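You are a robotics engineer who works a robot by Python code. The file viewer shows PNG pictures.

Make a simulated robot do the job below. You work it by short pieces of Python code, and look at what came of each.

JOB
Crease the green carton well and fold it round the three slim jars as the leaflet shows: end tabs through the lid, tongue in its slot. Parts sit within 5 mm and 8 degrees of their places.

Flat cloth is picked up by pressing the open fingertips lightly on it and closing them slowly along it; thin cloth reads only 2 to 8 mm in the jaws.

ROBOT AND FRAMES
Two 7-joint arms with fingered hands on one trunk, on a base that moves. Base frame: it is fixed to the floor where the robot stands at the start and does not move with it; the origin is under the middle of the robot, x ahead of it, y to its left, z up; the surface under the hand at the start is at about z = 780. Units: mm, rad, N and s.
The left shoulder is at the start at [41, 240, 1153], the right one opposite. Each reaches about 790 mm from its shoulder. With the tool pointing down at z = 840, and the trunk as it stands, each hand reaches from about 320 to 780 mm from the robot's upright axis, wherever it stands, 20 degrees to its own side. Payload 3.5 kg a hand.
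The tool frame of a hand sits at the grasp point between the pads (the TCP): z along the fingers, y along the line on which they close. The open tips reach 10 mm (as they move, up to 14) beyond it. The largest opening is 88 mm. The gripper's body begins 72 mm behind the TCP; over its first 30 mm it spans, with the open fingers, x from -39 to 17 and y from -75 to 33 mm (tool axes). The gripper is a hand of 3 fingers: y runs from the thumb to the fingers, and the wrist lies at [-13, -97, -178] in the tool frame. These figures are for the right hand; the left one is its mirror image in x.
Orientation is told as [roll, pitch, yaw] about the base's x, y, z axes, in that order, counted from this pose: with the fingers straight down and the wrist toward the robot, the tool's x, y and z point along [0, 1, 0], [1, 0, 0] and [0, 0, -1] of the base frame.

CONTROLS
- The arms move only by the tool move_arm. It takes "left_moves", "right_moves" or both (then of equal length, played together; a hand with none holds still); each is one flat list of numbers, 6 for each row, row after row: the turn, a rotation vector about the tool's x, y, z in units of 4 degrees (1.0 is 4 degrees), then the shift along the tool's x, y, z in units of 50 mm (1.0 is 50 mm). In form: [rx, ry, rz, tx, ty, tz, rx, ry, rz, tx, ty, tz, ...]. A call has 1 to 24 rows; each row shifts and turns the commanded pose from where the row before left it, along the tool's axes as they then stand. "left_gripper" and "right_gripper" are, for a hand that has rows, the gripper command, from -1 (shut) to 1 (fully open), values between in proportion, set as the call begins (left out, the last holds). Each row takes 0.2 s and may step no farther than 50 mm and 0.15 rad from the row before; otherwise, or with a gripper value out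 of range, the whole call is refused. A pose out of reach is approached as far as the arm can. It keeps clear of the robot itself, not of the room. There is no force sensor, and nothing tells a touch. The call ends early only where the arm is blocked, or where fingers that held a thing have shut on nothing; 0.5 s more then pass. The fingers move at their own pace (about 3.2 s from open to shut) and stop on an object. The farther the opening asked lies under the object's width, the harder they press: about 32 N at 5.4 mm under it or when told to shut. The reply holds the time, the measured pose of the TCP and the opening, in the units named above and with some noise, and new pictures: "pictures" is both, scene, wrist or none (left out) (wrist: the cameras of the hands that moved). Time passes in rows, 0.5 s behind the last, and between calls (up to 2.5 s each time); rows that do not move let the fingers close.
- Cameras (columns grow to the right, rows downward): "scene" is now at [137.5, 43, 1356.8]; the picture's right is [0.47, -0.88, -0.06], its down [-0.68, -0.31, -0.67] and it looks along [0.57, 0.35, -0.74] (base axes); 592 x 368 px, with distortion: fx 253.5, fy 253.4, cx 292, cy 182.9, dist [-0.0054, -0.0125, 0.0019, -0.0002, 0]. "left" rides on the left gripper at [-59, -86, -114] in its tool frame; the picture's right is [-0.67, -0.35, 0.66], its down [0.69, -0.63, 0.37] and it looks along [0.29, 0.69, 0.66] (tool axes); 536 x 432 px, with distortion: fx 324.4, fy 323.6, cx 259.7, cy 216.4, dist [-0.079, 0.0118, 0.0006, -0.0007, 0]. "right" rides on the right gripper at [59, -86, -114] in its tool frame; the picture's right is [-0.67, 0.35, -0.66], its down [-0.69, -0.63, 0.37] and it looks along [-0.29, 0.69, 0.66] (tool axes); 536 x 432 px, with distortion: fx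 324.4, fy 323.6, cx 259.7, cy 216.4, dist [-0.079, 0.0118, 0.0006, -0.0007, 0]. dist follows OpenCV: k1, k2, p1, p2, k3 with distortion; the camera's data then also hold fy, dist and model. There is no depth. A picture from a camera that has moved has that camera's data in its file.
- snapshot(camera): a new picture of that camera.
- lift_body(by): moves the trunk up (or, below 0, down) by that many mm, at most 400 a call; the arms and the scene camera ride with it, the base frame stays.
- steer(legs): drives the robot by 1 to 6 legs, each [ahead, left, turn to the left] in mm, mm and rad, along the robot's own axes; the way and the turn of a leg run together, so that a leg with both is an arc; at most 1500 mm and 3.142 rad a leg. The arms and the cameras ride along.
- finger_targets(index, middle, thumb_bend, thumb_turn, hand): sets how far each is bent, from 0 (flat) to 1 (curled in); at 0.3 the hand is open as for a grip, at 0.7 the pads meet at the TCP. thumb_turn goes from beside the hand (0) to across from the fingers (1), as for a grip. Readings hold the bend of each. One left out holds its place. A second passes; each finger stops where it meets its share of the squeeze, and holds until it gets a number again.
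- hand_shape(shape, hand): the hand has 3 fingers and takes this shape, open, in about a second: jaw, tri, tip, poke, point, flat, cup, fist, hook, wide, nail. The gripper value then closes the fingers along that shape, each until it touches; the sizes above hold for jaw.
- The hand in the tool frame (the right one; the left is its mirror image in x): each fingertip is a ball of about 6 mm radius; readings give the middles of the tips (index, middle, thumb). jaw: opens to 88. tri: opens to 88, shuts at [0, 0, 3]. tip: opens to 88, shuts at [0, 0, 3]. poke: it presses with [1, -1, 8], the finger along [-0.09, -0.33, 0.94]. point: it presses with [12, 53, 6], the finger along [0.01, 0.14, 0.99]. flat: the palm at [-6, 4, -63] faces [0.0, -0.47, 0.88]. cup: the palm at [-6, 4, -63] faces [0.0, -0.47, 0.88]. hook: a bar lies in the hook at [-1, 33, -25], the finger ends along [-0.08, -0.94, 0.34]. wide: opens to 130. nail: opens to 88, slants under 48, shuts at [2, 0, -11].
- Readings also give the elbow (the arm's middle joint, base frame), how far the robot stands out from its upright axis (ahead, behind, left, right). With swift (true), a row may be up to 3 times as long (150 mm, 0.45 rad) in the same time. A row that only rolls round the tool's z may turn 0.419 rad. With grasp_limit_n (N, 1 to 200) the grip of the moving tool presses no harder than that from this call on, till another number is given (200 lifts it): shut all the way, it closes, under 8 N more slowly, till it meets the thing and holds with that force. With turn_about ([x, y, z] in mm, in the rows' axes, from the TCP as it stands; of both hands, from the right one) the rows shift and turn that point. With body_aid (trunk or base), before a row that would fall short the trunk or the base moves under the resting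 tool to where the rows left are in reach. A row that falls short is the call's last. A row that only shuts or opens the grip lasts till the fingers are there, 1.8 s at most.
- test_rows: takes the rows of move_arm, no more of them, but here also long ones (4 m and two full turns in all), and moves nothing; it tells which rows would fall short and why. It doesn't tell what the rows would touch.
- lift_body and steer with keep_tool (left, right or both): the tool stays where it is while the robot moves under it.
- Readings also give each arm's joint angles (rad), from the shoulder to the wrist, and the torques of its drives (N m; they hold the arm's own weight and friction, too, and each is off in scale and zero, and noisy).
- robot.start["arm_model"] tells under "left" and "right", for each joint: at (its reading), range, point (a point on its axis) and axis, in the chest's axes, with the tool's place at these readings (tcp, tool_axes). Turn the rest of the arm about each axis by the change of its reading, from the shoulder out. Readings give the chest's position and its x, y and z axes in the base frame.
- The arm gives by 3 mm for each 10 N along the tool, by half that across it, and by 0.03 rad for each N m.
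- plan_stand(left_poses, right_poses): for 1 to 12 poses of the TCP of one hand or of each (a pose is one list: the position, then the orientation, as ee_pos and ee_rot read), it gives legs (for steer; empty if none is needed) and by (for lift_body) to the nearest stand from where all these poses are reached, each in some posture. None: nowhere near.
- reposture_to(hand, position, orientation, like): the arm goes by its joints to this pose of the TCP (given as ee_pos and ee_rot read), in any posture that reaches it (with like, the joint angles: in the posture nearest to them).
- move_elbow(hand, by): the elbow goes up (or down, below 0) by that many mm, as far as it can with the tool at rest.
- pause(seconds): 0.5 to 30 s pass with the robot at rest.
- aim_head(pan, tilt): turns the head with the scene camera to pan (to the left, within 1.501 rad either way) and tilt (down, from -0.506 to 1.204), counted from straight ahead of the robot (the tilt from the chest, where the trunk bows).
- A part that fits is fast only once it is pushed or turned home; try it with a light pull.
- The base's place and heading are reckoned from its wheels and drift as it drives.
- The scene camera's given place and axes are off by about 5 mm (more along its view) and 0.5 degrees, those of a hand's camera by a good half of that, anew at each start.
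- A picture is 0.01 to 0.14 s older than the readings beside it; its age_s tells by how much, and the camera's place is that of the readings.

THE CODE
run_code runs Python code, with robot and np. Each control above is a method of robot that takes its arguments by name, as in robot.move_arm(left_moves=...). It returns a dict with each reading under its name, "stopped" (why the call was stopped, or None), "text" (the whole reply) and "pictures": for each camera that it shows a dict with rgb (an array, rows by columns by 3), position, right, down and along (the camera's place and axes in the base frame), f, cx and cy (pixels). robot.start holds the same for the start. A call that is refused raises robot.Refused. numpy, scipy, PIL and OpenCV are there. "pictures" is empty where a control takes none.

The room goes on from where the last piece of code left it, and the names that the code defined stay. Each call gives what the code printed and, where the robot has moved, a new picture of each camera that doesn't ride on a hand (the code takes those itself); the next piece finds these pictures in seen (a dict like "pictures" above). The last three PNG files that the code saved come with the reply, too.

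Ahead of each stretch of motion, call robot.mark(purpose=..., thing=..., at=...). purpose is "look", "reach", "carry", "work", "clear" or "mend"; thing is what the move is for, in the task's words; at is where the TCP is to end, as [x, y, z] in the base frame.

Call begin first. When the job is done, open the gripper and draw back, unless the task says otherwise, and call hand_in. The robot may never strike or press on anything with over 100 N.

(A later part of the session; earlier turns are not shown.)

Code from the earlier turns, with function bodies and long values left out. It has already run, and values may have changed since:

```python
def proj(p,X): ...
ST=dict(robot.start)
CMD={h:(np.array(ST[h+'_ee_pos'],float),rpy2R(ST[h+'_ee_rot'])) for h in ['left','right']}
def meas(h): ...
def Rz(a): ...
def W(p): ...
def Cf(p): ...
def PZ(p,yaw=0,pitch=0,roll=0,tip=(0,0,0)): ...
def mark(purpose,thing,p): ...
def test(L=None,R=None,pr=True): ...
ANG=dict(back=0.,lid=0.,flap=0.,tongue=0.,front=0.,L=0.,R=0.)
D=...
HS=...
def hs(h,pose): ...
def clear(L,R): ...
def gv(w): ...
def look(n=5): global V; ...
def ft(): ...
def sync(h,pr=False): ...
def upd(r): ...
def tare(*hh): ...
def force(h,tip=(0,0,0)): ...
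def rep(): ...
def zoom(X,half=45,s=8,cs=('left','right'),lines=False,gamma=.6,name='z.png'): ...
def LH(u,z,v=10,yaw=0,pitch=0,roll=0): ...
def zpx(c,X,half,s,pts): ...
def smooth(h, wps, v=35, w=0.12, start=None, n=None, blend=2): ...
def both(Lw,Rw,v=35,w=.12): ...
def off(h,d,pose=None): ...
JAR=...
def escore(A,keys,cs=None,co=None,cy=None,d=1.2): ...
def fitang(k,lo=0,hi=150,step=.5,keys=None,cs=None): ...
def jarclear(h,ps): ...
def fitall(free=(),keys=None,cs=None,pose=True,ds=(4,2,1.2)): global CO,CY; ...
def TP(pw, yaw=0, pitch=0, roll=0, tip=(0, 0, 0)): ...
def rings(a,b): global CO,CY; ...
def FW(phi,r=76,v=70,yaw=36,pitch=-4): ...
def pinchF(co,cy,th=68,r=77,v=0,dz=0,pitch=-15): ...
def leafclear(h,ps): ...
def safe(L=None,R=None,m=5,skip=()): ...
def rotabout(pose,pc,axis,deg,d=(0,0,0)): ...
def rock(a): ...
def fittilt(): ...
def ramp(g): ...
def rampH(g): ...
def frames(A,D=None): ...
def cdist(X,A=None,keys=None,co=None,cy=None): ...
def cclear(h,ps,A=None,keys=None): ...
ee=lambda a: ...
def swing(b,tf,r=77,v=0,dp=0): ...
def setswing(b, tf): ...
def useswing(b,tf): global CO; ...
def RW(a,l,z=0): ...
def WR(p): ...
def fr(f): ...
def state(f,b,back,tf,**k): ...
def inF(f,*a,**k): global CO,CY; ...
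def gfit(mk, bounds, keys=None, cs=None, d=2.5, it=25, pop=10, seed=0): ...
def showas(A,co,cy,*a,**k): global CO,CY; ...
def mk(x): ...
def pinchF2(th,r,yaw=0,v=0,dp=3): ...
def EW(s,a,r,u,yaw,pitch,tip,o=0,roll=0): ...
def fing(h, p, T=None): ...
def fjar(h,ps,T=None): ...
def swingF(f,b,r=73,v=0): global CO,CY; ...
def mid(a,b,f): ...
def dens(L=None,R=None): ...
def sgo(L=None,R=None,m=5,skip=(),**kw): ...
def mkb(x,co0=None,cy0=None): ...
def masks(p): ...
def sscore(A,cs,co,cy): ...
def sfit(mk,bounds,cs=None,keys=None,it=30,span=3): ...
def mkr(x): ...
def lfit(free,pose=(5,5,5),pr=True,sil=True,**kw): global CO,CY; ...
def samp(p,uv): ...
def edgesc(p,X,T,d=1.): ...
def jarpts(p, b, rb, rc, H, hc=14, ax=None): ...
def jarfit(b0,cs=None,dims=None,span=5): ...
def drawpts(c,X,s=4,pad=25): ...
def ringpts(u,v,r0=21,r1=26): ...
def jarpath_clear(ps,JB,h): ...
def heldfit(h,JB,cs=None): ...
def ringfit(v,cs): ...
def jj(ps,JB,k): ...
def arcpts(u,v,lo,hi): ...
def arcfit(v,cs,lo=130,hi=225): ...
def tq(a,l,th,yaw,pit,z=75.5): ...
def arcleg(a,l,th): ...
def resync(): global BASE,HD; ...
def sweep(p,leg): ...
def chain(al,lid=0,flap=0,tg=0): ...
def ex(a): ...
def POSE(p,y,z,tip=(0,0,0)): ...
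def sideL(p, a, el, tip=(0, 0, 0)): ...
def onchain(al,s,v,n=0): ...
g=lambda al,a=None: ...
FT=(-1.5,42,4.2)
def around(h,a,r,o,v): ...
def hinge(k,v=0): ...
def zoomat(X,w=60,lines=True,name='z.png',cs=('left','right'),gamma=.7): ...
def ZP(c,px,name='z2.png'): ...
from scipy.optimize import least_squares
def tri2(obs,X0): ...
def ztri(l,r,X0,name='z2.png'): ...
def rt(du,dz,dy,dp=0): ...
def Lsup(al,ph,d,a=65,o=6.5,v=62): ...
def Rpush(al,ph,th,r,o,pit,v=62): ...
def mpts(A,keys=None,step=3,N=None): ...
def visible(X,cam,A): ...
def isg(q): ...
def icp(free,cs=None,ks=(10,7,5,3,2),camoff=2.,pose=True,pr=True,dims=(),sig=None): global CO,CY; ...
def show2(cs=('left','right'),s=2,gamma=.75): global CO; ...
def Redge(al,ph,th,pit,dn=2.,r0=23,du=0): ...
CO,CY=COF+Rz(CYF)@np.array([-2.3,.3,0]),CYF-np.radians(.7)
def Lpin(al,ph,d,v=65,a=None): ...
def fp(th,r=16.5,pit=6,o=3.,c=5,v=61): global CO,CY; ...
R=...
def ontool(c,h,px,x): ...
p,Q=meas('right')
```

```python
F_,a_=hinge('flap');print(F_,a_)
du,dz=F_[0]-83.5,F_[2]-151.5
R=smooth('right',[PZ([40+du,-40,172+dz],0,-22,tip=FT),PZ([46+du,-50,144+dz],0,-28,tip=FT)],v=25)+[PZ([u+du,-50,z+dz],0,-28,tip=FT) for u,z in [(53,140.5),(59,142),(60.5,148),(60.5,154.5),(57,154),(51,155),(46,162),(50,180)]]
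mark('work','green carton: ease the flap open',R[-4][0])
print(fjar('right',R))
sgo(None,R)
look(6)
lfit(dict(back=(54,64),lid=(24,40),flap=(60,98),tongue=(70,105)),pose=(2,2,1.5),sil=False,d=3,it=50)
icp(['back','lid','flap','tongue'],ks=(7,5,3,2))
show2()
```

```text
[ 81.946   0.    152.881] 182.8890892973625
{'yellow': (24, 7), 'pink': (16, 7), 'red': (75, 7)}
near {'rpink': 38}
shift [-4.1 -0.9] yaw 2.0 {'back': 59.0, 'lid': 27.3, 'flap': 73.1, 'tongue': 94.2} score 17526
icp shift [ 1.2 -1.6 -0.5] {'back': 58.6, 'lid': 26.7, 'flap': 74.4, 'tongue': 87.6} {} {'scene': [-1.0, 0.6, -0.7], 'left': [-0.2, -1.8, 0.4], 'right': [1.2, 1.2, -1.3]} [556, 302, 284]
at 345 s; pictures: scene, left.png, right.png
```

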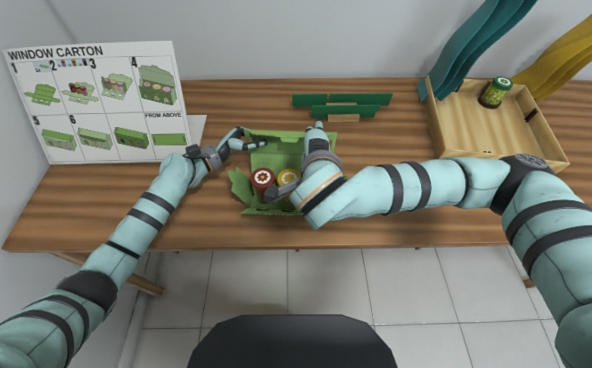

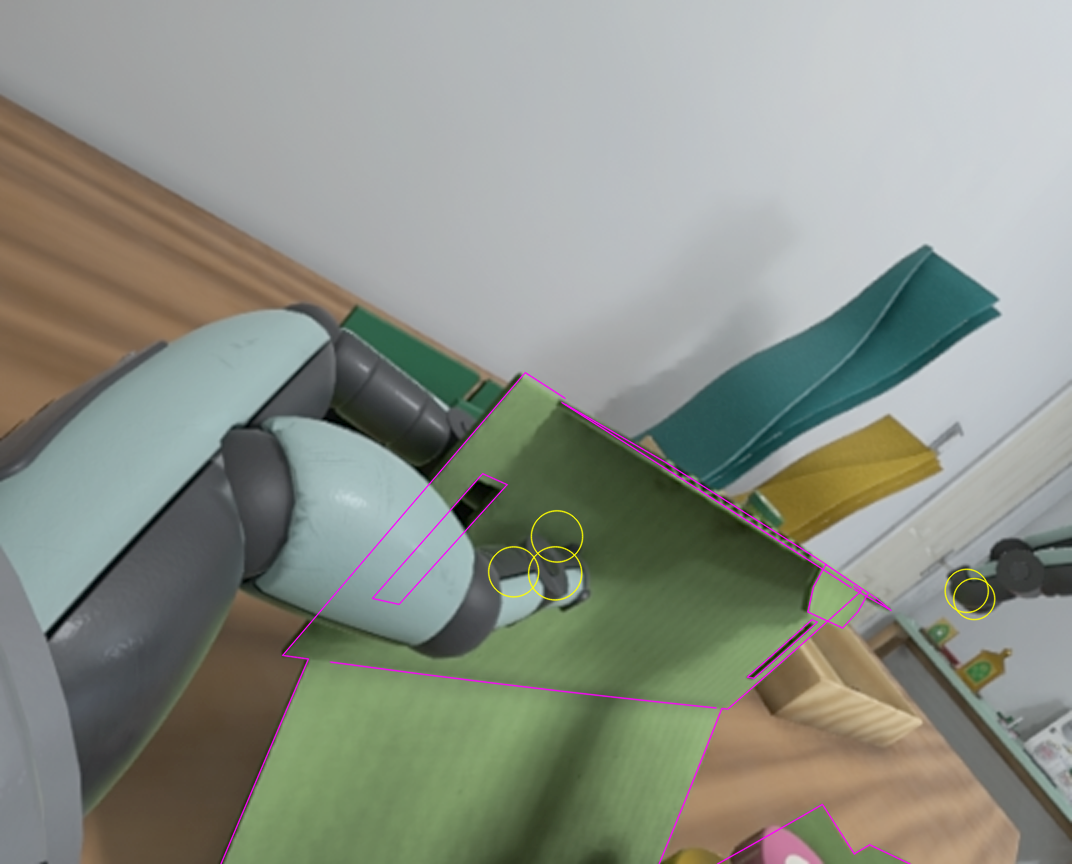

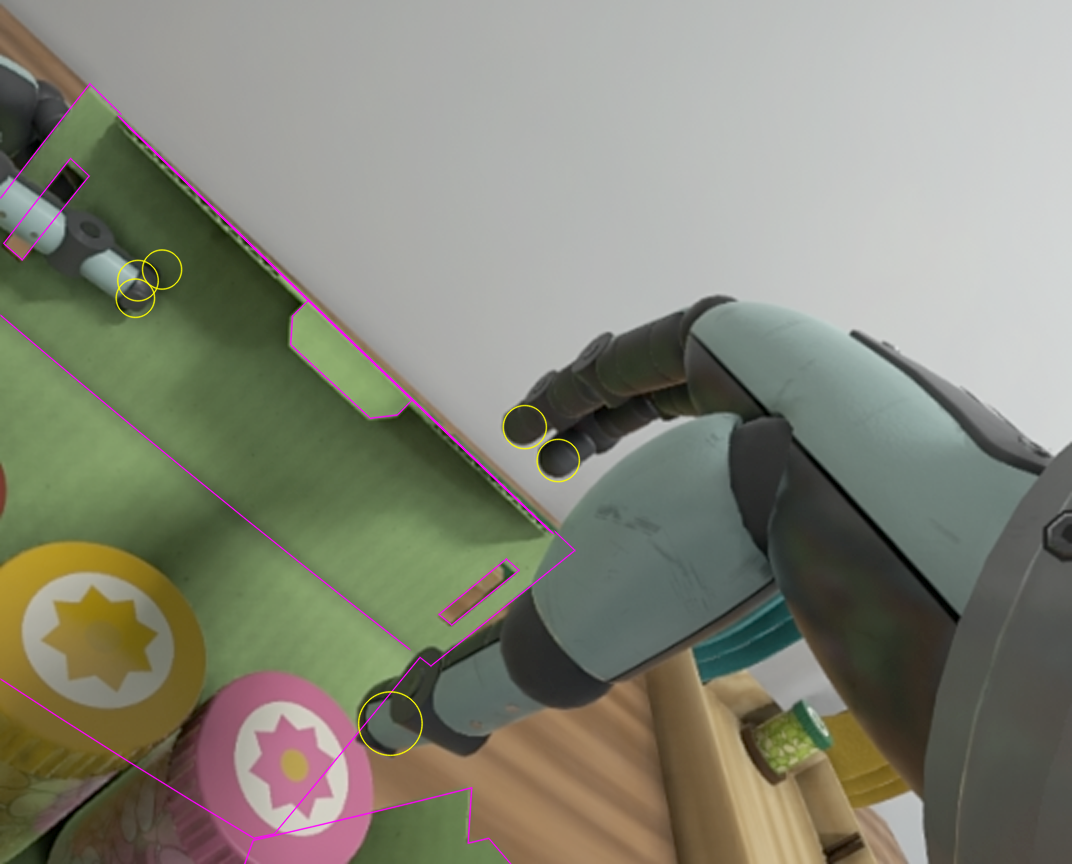

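```python
TL=(0,-42,3)
def Lth(al,r=55,o=6.5,v=86,el=28,a=92):
    return sideL(onchain(al,r,v,o),a,el,tip=TL)
def Rlid(al,ph,pit,r=64,o=6,v=35):
    P,A=chain(al,ph);return PZ(around(P[1],A[1],r,o,v),3,pit,tip=FT)
JAR.update(red=W([4,62,82]),yellow=W([4,0,82]),pink=W([4,-62,82]))
L=[CMD['left']]*3+smooth('left',[sideL([60,78,95],90,12,tip=TL),Lth(58,57,11)],v=16)
R=smooth('right',[PZ([85,-10,182],1,-8,tip=FT),Rlid(60,26,8,88,20,25),Rlid(60,26,12,64,16)],n=len(L))
st_=[(54,30,13),(48,40,15),(42,52,17),(36,65,19),(31,78,21),(27,91,23),(24,104,25),(23,114,26),(23,120,26)]
L2=[Lth(al,55,5.5) for al,ph,p in st_];R2=[Rlid(al,ph,p,64,6 if i else 9) for i,(al,ph,p) in enumerate(st_)]
As=[{**ANG,'back':al,'lid':ph} for al,ph,p in st_]
print(len(L),clear(L+L2,R+R2),cclear('left',L),cclear('left',L2,As),cclear('right',R),cclear('right',R2,As),fjar('left',L+L2,[[-5,41,3],[9,41,3],TL]),fjar('right',R2),leafclear('left',L+L2));test(L+L2,R+R2)
```

```text
9 (77.6, 17, [7, 13]) {'back': (12, 8, 7), 'lid': (14, 2, 4), 'L': (11, 8, 6)} {'back': (8, 0, 7), 'lid': (9, 8, 6), 'L': (18, 0, 7)} {'lid': (19, 8, 13), 'flap': (20, 8, 13)} {'lid': (15, 1, 13), 'flap': (16, 1, 13)} {'yellow': (52, 0), 'pink': (102, 0), 'red': (23, 7)} {'yellow': (29, 8), 'pink': (69, 8), 'red': (29, 8)} 63
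every row is in reach
left fingertips at the last pose, as now bent (base frame): [[483.0, 427.0, 813.0], [482.0, 435.0, 801.0], [475.0, 429.0, 809.0]]
right fingertips at the last pose, as now bent (base frame): [[437.0, 374.0, 859.0], [441.0, 361.0, 859.0], [365.0, 349.0, 897.0]]
at 345 s; pictures: scene
```

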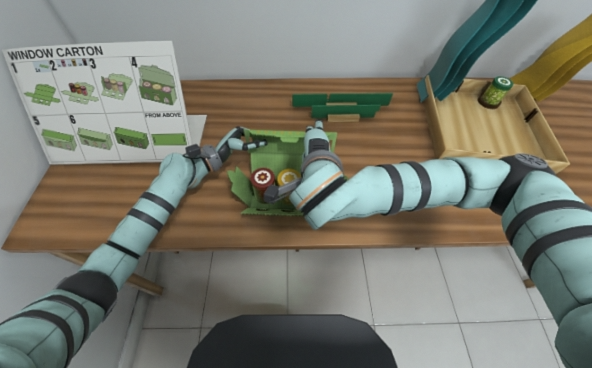

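```python
L=[CMD['left']]*3+L
mark('work','green carton: crease the lid',R2[-1][0])
sgo(L,R,gl=gv(71))
sgo(L2[:6],R2[:6])
look(6);ft()
ANG.update(back=28,lid=88)
lfit(dict(back=(22,38),lid=(72,98)),pose=(6,4,3),sil=False,d=3,it=50)
icp(['back','lid','flap','tilt'],ks=(7,5,3,2),sig={'tilt':3})
show2()
```

```text
near {'lred': 29}
near {'lred': 35}
left jaw [0.37, 0.38, 0.38, 0.98] [[-4.8, 41.8, 4.2], [9.1, 40.9, 4.4], [-0.3, -43.3, 1.5]] -> carton [[166.1, 82.6, 38.9], [165.6, 88.9, 26.5], [81.1, 87.2, 33.1]]
right jaw [0.36, 0.37, 0.37, 0.98] [[5.0, 42.6, 3.7], [-8.7, 42.4, 3.0], [0.0, -43.3, 2.8]] -> carton [[90.4, 41.4, 101.4], [91.2, 27.8, 102.1], [11.9, 32.1, 135.5]]
shift [1.8 1.5] yaw 0.0 {'back': 26.7, 'lid': 90.5} score 18936
icp shift [-2.  -0.3  0. ] {'back': 28.2, 'lid': 88.3, 'flap': 77.5, 'tilt': 0.0} {} {'scene': [-0.7, -0.3, -0.5], 'left': [-1.4, -0.2, 0.0], 'right': [2.1, 0.5, -0.0]} [700, 119, 426]
at 349 s; pictures: scene, left.png, right.png
```

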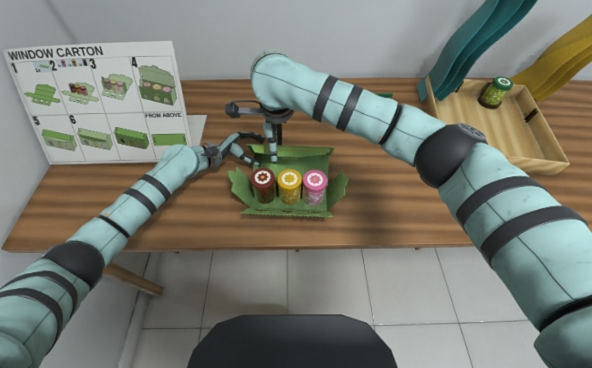

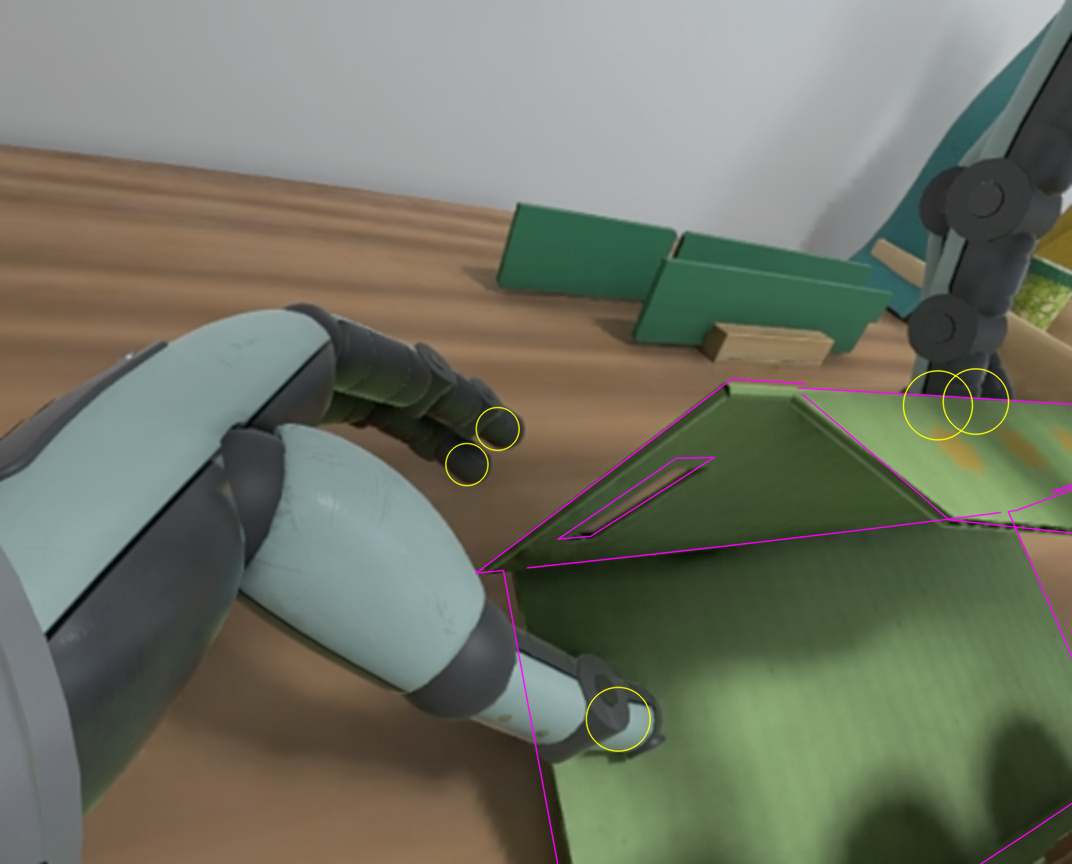

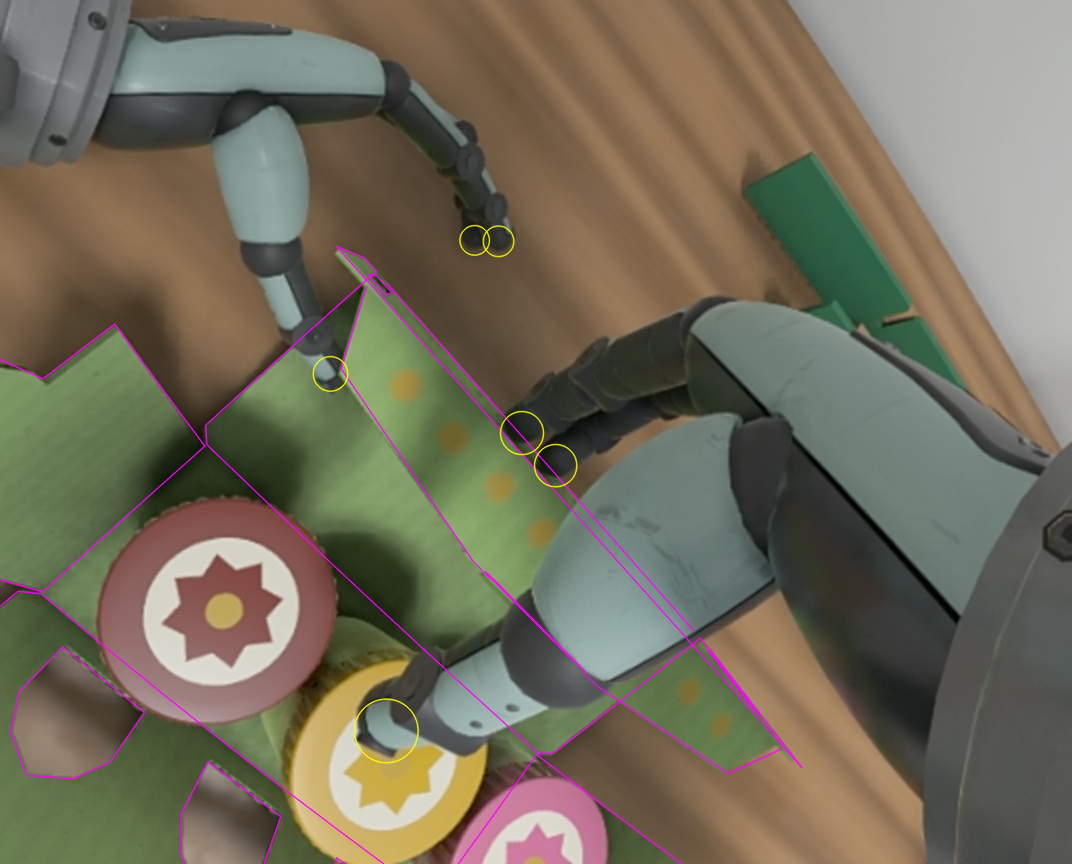

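```python
st_=[(24,101,24),(22,111,26),(22,117,26)]
sgo([Lth(al,55,5.5) for al,ph,p in st_],[Rlid(al,ph,p) for al,ph,p in st_])
upd(robot.pause(seconds=8))
look(6)
ANG.update(back=23,lid=115)
icp(['back','lid','flap','tilt'],ks=(10,7,5,3,2),sig={'tilt':3})
show2(('right',))
def sideH(h,p,el,yaw=0,roll=0,tip=(0,0,0)):
    # handshake grip from the hand's own side; y along +u; yaw about z (deg); roll lifts the fingers over the thumb
    s=1 if h=='left' else -1;e=np.radians(el);Z=Rz(np.radians(yaw));z=np.array([0,-s*np.cos(e),-np.sin(e)]);up=np.array([0,-s*np.sin(e),np.cos(e)])
    y=np.cos(np.radians(roll))*np.array([1.,0,0])+np.sin(np.radians(roll))*up
    return POSE(p,Z@y,Z@z,tip)
gR=sideH('right',[0,-93,26],22);gL=sideH('left',[0,92,42],20)
for h,g in (('right',gR),('left',gL)):
    print(h,(hs(h,g)[:,2]-HS[:,3]-779.5).round(),WR(hs(h,g)[0]))
print(ST['right_joint angles'],ST['left_joint angles'],WR(ST['left_elbow']),WR(ST['right_elbow']))
test([gL],[PZ([20,-200,160],10,0),sideH('right',[0,-170,70],22),gR])
```

```text
icp shift [ 0.2 -1.4 -0.1] {'back': 20.4, 'lid': 117.2, 'flap': 74.2, 'tilt': 0.1} {} {'scene': [-0.9, 0.6, -0.5], 'left': [-0.8, -0.7, 0.6], 'right': [1.8, 0.1, -1.5]} [751, 138, 418]
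right [ 29.  25.  37.  32.  30.  39.  32.  25. 108.  92. 110.  42.  26.  34.  19.] [ 359.957 -252.967   80.627]
left [ 39.  37.  49.  45.  43.  52.  46.  41. 121. 104. 122.  56.  40.  49.  34.] [386.379 272.99   90.664]
[1.349, 0.284, -1.016, 1.281, 1.625, -1.965, 1.784] [0.679, 0.532, -0.557, 1.18, 1.95, -0.602, 0.201] [240.478 353.19  157.4  ] [ 355.837 -228.144  285.8  ]
every row is in reach
left fingertips at the last pose, as now bent (base frame): [[401.0, 412.0, 825.0], [399.0, 417.0, 812.0], [318.0, 397.0, 821.0]]
right fingertips at the last pose, as now bent (base frame): [[436.0, 241.0, 809.0], [438.0, 236.0, 796.0], [354.0, 221.0, 804.0]]
at 358 s; pictures: scene, right.png
```

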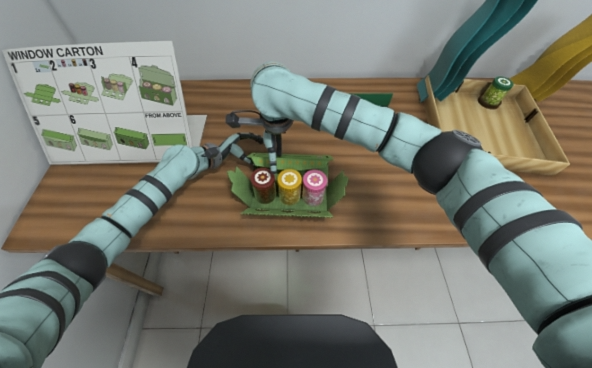

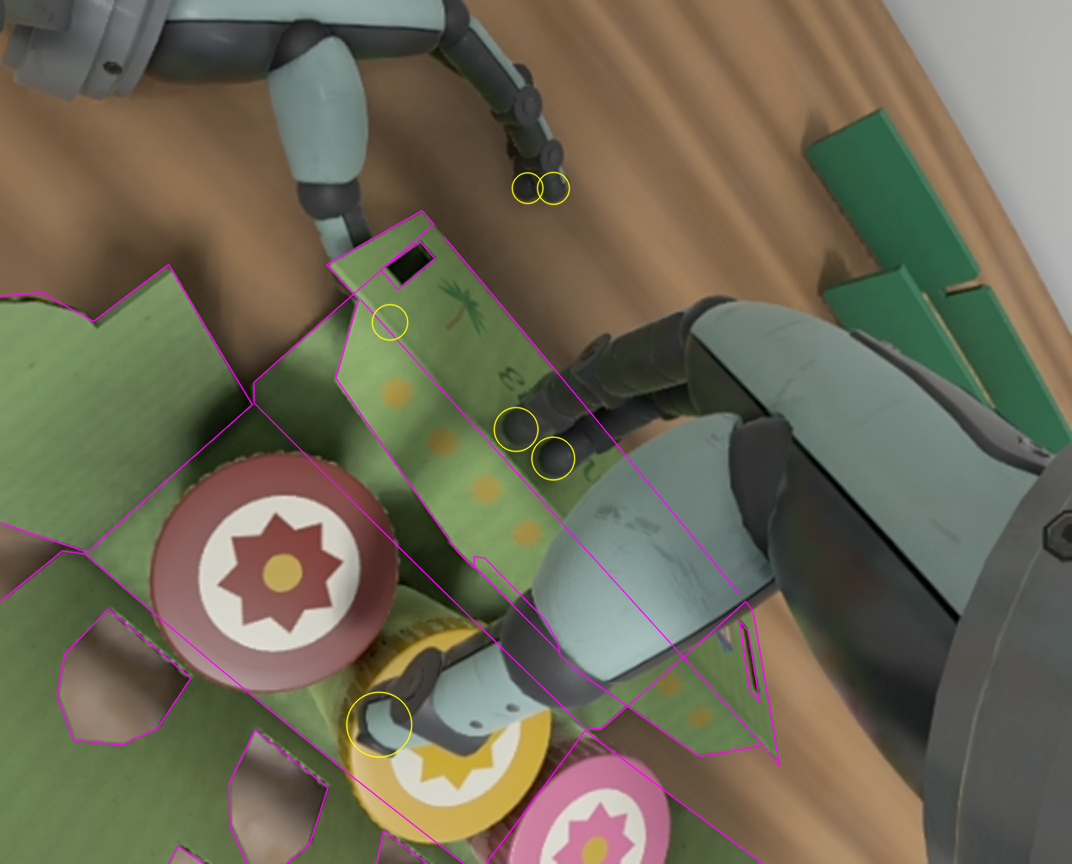

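```python
TR=(0,-43.3,2.8)
R=[Rlid(22,ph,p) for ph,p in [(110,25),(97,22),(83,18),(70,14)]]+[PZ([u,38,z],2,12,tip=TR) for u,z in [(70,116),(92,115),(104,116),(113,117),(104,126),(95,160)]]
mark('work','green carton: let the lid up and ease it open',R[-3][0])
sgo(None,R)
IL=(-4.8,50,2.5)
def Lend(a,r=62,u=15,o=6.3):
    a=np.radians(a);return sideH('left',[u,96.2+r*np.cos(a)+o*np.sin(a),1+r*np.sin(a)-o*np.cos(a)],18,-20,tip=IL)
L=[Lth(al,55,7) for al in (27,36,46,54)]+smooth('left',[sideL([62,140,66],92,26,tip=TL),sideH('left',[75,165,72],22,-12,tip=IL),Lend(62,66,15,12)],start=Lth(54,55,7),v=28)
preR=sideH('right',[4,-150,50],22)
R=smooth('right',[PZ([90,-70,190],5,5),PZ([30,-190,150],0,0,-30 if PZ([0,0,0],0,0,-30)[1][1,2]>0 else 30),preR],v=36,w=.13)
A1={**ANG,'back':50,'lid':57}
print(len(L),len(R),clear(L,R),cclear('left',L[4:],A1),cclear('right',R,A1),leafclear('left',L))
def fclear(h,ps,A=None,T=None):
    o={}
    for i,p in enumerate(ps):
        s=fing(h,p,T)
        for k,d in cdist(s[:,:3],A[i] if isinstance(A,list) else A).items():
            d=d-s[:,3]
            if d.min()<o.get(k,(20,))[0]: o[k]=(round(d.min()),i,int(d.argmin()))
    return o
print(fclear('left',L[4:],A1),fclear('right',R,A1));test(L,R)
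```

```text
13 14 (129.1, 0, [8, 8]) {'back': (22, 0, 7), 'L': (14, 0, 7)} {} 58
{'back': (6, 0, 10), 'lid': (20, 0, 12), 'L': (13, 8, 0)} {}
every row is in reach
left fingertips at the last pose, as now bent (base frame): [[355.0, 457.0, 833.0], [355.0, 461.0, 820.0], [273.0, 471.0, 829.0]]
right fingertips at the last pose, as now bent (base frame): [[453.0, 186.0, 833.0], [454.0, 181.0, 820.0], [370.0, 166.0, 828.0]]
at 361 s; pictures: scene
```

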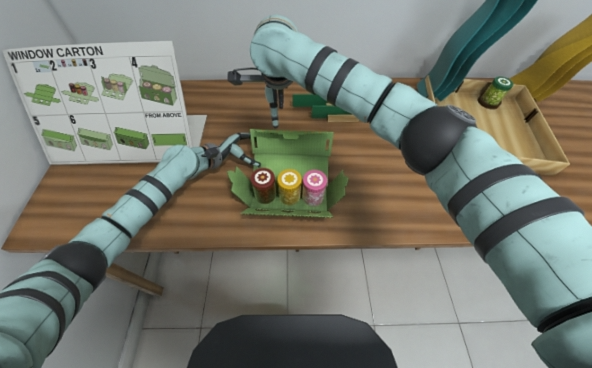

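```python
L=L+[Lend(a) for a in (68,75,82,87,89.5)]
mark('work','green carton: left end wall up',L[-1][0])
sgo(L,R,gl=1,gr=1,skip=('red',))
upd(robot.hand_shape(shape='wide',hand='right'))
look(6);ft()
ANG.update(back=50,lid=57,L=89)
lfit(dict(back=(38,62),lid=(48,68),L=(82,94)),pose=(4,4,2),sil=True,it=40)
icp(['back','lid','flap','tongue','L','R','front'],ks=(7,5,3,2),sig={'tongue':4})
show2(('scene','left','right'))
```

```text
near {'ltable': 39}
left jaw [0.31, 0.3, 0.35, 0.97] [[-5.3, 48.6, 3.5], [9.1, 50.5, 3.9], [0.3, -49.4, 1.0]] -> carton [[13.0, 103.2, 61.9], [16.1, 106.4, 48.0], [-77.7, 140.7, 57.5]]
right wide [0.11, 0.16, 0.0, 1.0] [[4.9, 70.5, -10.2], [-10.7, 69.8, -10.4], [-1.5, -70.1, -11.9]] -> carton [[75.5, -159.2, 57.5], [74.7, -165.2, 43.1], [-65.1, -163.2, 52.5]]
shift [0.8 1.7] yaw 0.7 {'back': 37.6, 'lid': 56.4, 'L': 92.9} score 23451
icp shift [-1.2 -2.1 -0.6] {'back': 29.7, 'lid': 63.4, 'flap': 56.8, 'tongue': 87.3, 'L': 90.1, 'R': 69.0, 'front': 54.6} {} {'scene': [-0.7, 1.0, -0.6], 'left': [-0.8, -0.2, -1.0], 'right': [1.5, -0.8, -0.0]} [765, 564, 405]
at 367 s; pictures: scene, scene.png, left.png, right.png
```

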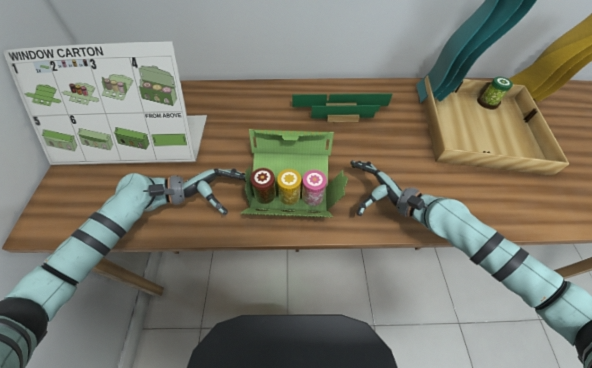

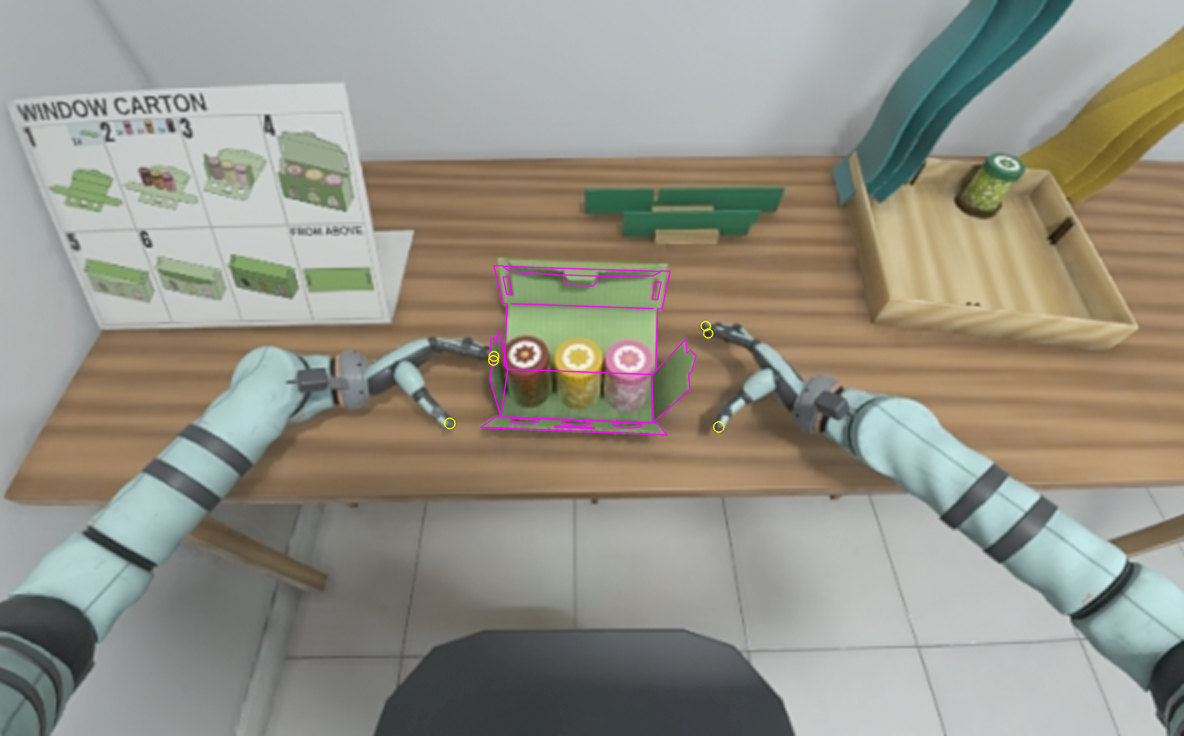

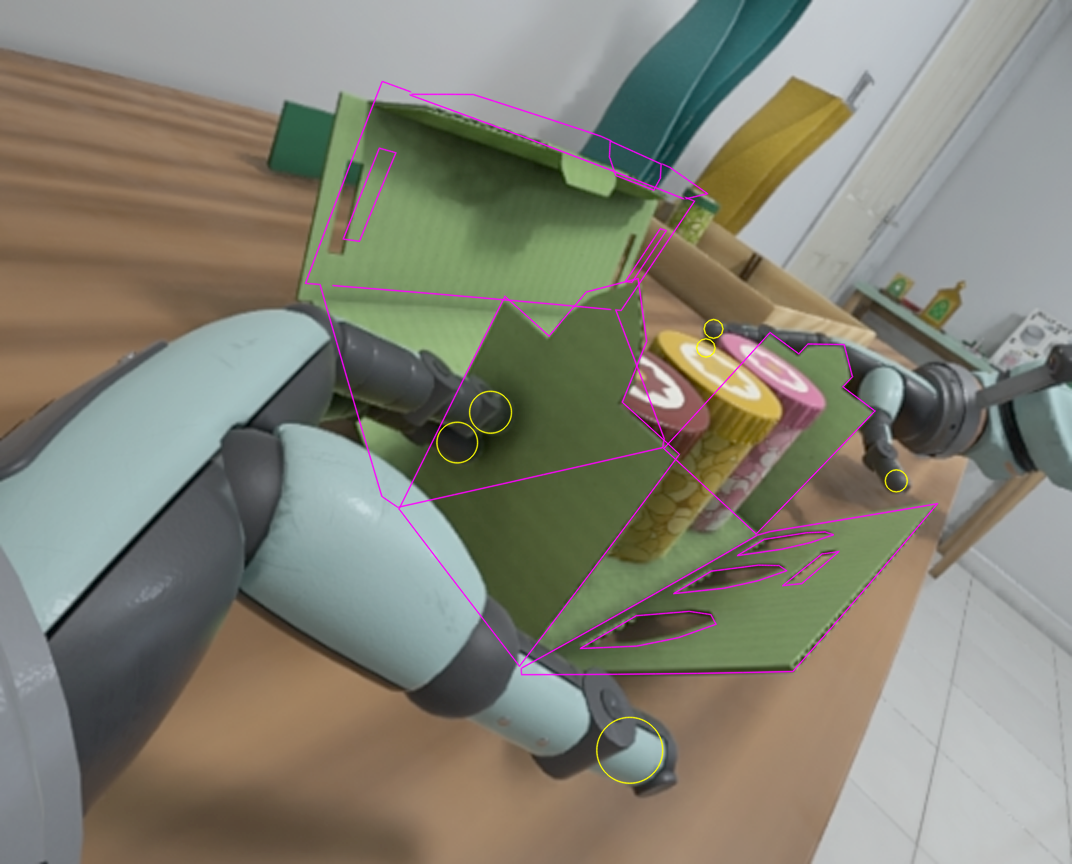

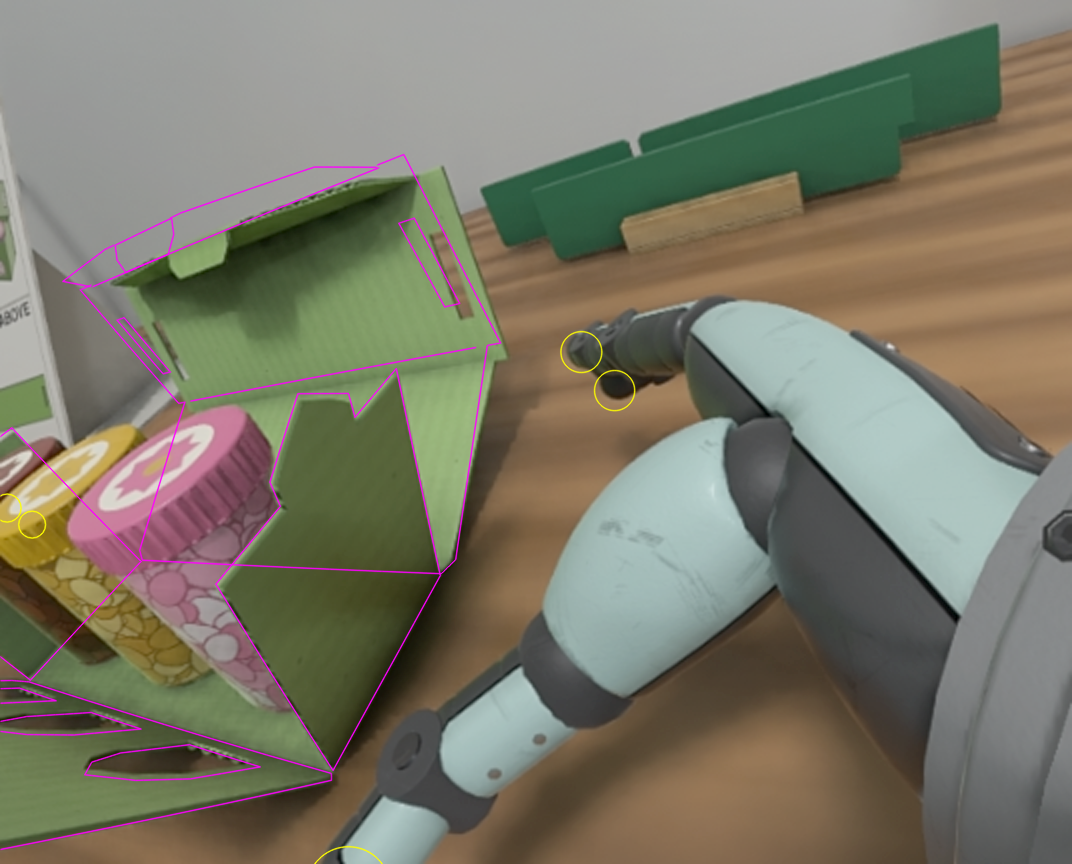

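```python
ANG.update(back=25,lid=59,flap=75,tongue=88)
icp(['back','lid','flap','tongue','L','R','front'],ks=(12,10,7,5,3,2))
Dsave=dict(D)
icp(['back','lid','flap','tongue','L','R','front'],ks=(3,2,2),dims=['a','b','hb','lid','fl','tg','hf','he','wl','wlid','we','s0','s1','sv','sw','f0','f1','tl','tr'])
show2(('left','right'),s=2.5)
IW=(4.9,70.5,-10.2)
def Rback(al,r,yaw,v=-90,o=7.5): return sideH('right',onchain(al,r,v,-o),22,yaw,tip=IW)
R=smooth('right',[Rback(20,84,20,-125),Rback(20,84,22,-90)],v=25)+[Rback(*s) for s in [(26,80,22),(34,72,22),(43,62,21),(52,52,18),(58,46,12),(61,42,6),(62,40,0)]]
As=[{**ANG,'back':b} for b in [25]*(len(R)-7)+[26,34,43,52,58,61,62]]
print(fclear('right',R,As),cclear('right',R,As),Cf(R[-1][0]),[round((p[0]+p[1]@np.array([-10.7,70,-10.4]))[2]-779.5) for p in R],[round((p[0]+p[1]@np.array([-39,0,-72]))[2]-779.5) for p in R]);test(None,R)
```

```text
icp shift [-0.   0.2  0. ] {'back': 26.5, 'lid': 52.3, 'flap': 86.0, 'tongue': 81.3, 'L': 90.0, 'R': 68.8, 'front': 54.6} {} {'scene': [-0.9, 0.9, -0.9], 'left': [-0.7, -0.6, -1.1], 'right': [1.6, -0.3, -0.4]} [792, 660, 558]
icp shift [-0.3  0.1  0. ] {'back': 24.5, 'lid': 54.4, 'flap': 87.0, 'tongue': 77.1, 'L': 91.1, 'R': 69.2, 'front': 54.5} {'a': np.float64(35.4), 'b': np.float64(97.2), 'hb': np.float64(87.3), 'lid': np.float64(78.7), 'fl': np.float64(27.3), 'tg': np.float64(12.2), 'hf': np.float64(87.3), 'he': np.float64(86.9), 'wl': np.float64(101.4), 'wlid': np.float64(107.0), 'we': np.float64(34.9), 's0': np.float64(19.1), 's1': np.float64(55.0), 'sv': np.float64(95.2), 'sw': np.float64(3.4), 'f0': np.float64(57.4), 'f1': np.float64(62.2), 'tl': np.float64(27.2), 'tr': np.float64(17.8)} {'scene': [-0.5, 0.9, -0.5], 'left': [-0.7, -0.1, -0.4], 'right': [1.3, -0.7, 0.3]} [801, 694, 590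]
{'lid': (3, 6, 1), 'back': (-7, 9, 1), 'R': (-4, 12, 3), 'front': (3, 12, 11)} {'base': (23, 12, 14), 'back': (6, 5, 13), 'lid': (13, 5, 13), 'front': (-7, 12, 7), 'R': (-4, 11, 13)} [ -9.692 -82.378  24.433] [39, 29, 18, 8, 8, 8, 15, 21, 23, 23, 22, 20, 18] [36, 25, 15, 5, 5, 5, 12, 17, 20, 20, 18, 17, 15]
every row is in reach
right fingertips at the last pose, as now bent (base frame): [[455.0, 241.0, 813.0], [457.0, 237.0, 799.0], [318.0, 209.0, 809.0]]
at 369 s; pictures: scene, left.png, right.png
```

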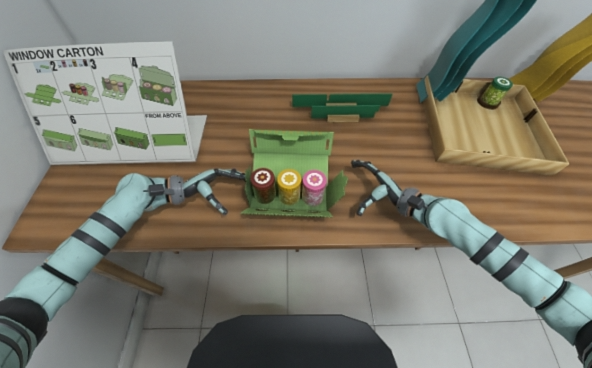

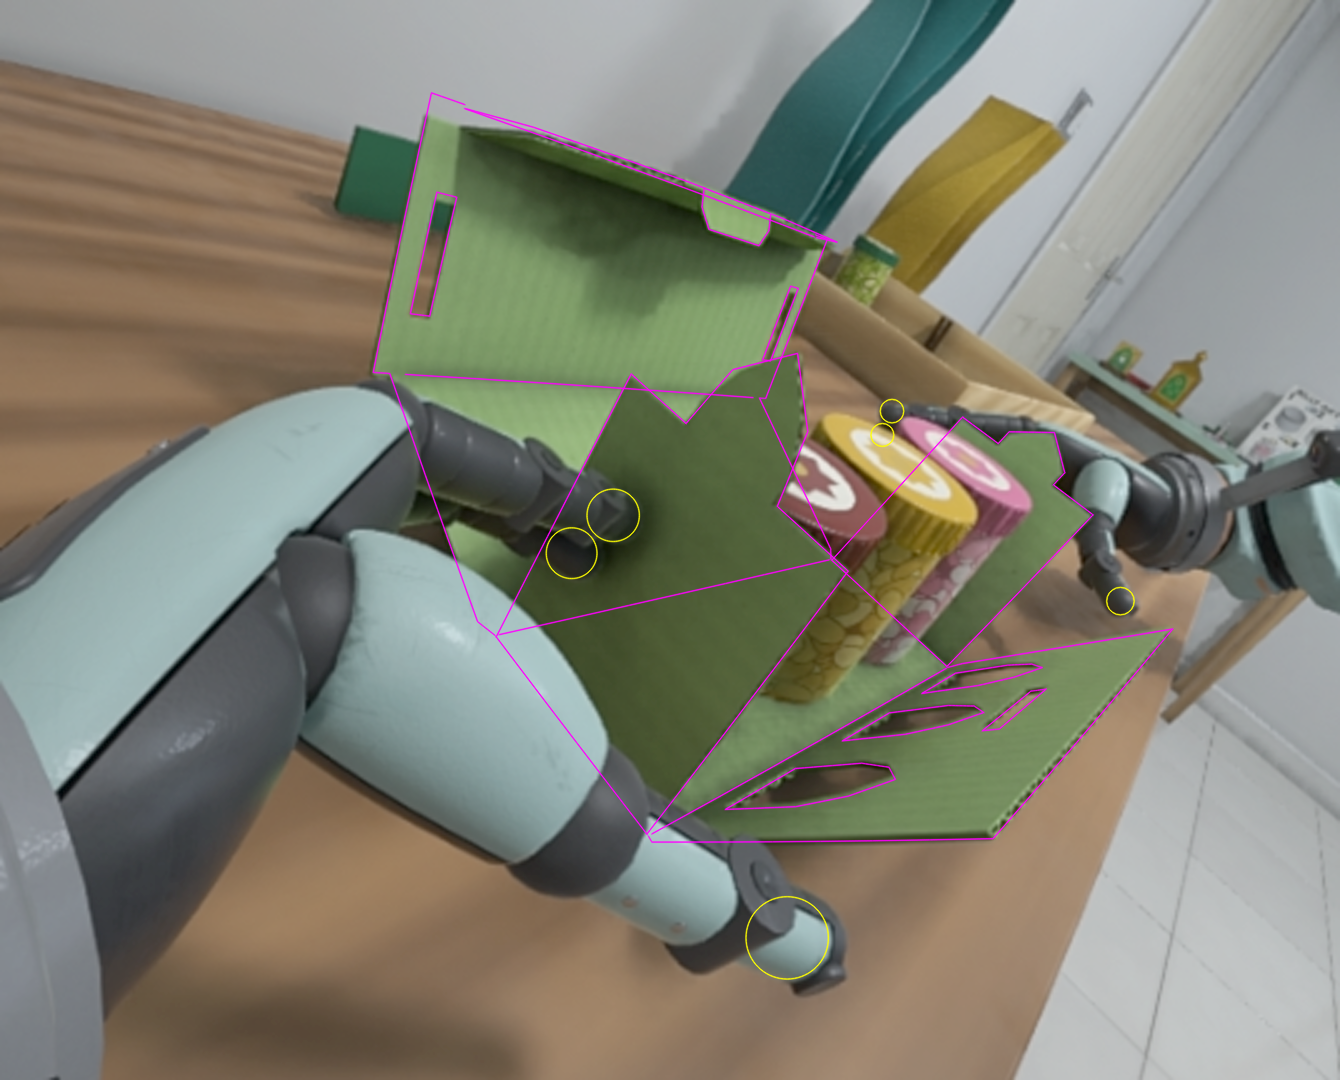

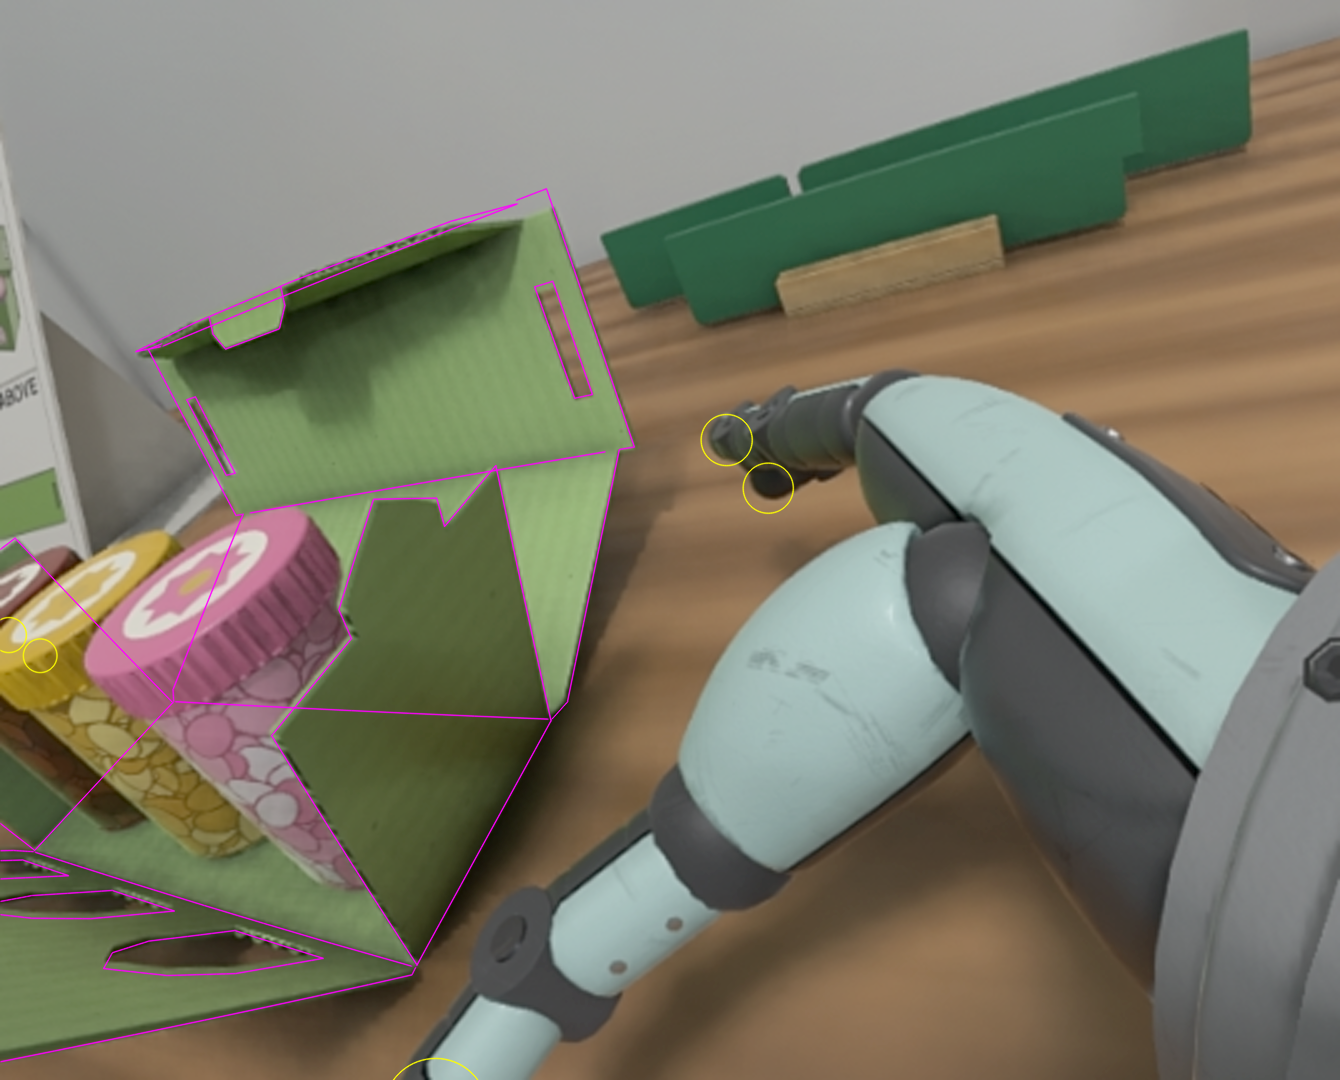

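```python
D.update(Dsave)
ANG.update(back=25,lid=54,flap=75,tongue=88,L=90,R=69,front=54.6)
print(D); print(ANG); print(CO,CY)
```

```text
{'a': np.float64(35.845427870701414), 'b': np.float64(96.15357540767316), 'hb': np.float64(88.72804094255812), 'lid': np.float64(75.2282360816846), 'fl': np.float64(27.930990863465333), 'tg': np.float64(12.05992143771738), 'hf': np.float64(87.17604473538142), 'he': np.float64(88.15347414312208), 'wl': np.float64(101.42523473574366), 'wlid': np.float64(107.5160918119974), 'we': np.float64(34.98290610822151), 'tl': np.float64(27.44033866754524), 'tr': np.float64(18.089802463549706), 'tw': np.float64(14.73662947607579), 's0': np.float64(19.999832276593764), 's1': np.float64(55.49987825088192), 'sv': np.float64(95.61602880158584), 'sw': np.float64(3.5069773358673806), 'f0': np.float64(56.51345122977105), 'f1': np.float64(63.13368046644504), 'fw': np.float64(22.499863765396547)}
{'back': 25, 'lid': 54, 'flap': 75, 'tongue': 88, 'front': 54.6, 'L': 90, 'R': 69, 'tilt': 0.07436464159277821, 'dz': 0, 'roll': 0}
[376.594 319.048 779.5  ] 0.21185155714154286
at 369 s; pictures: none, as the robot has not moved
```

```python
look(6)
lfit({'back':(15,40),'lid':(40,70),'front':(45,65),'L':(84,95),'R':(60,78)},pose=(6,6,4))
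icp(['back','lid','flap','tongue','front','L','R'],sig={'flap':4,'tongue':4})
print(CO,CY)
show2(('scene','left','right'))
print(HS)
```

```text
shift [-0.7 -1. ] yaw 0.1 {'back': 23.2, 'lid': 58.5, 'front': 55.3, 'L': 88.3, 'R': 67.8} score 37539
icp shift [ 1.2  1.  -0.1] {'back': 24.6, 'lid': 55.9, 'flap': 77.7, 'tongue': 88.3, 'front': 54.5, 'L': 89.8, 'R': 68.6} {} {'scene': [-0.8, 0.8, -0.4], 'left': [-0.8, -1.3, -1.5], 'right': [1.6, 0.5, -1.0]} [795, 686, 571]
[377.061 319.129 779.5  ] 0.21232572563856245
[[ -13.  -97. -178.   52.]
 [ -13.  -66. -137.   40.]
 [  -6.  -40. -108.   24.]
 [  -4.  -15.  -90.   24.]
 [  -3.    8.  -76.   22.]
 [   3.  -28.  -72.   17.]
 [   2.  -38.  -48.   14.]
 [   0.  -46.  -22.    9.]
 [  64.  -96. -124.   24.]
 [  35.  -85. -132.   16.]
 [  45. -115. -150.   14.]
 [   6.   30.  -52.    9.]
 [ -12.   32.  -54.    9.]
 [   6.   42.  -28.    8.]
 [ -11.   48.  -30.    8.]]
at 371 s; pictures: scene.png, left.png, right.png
```

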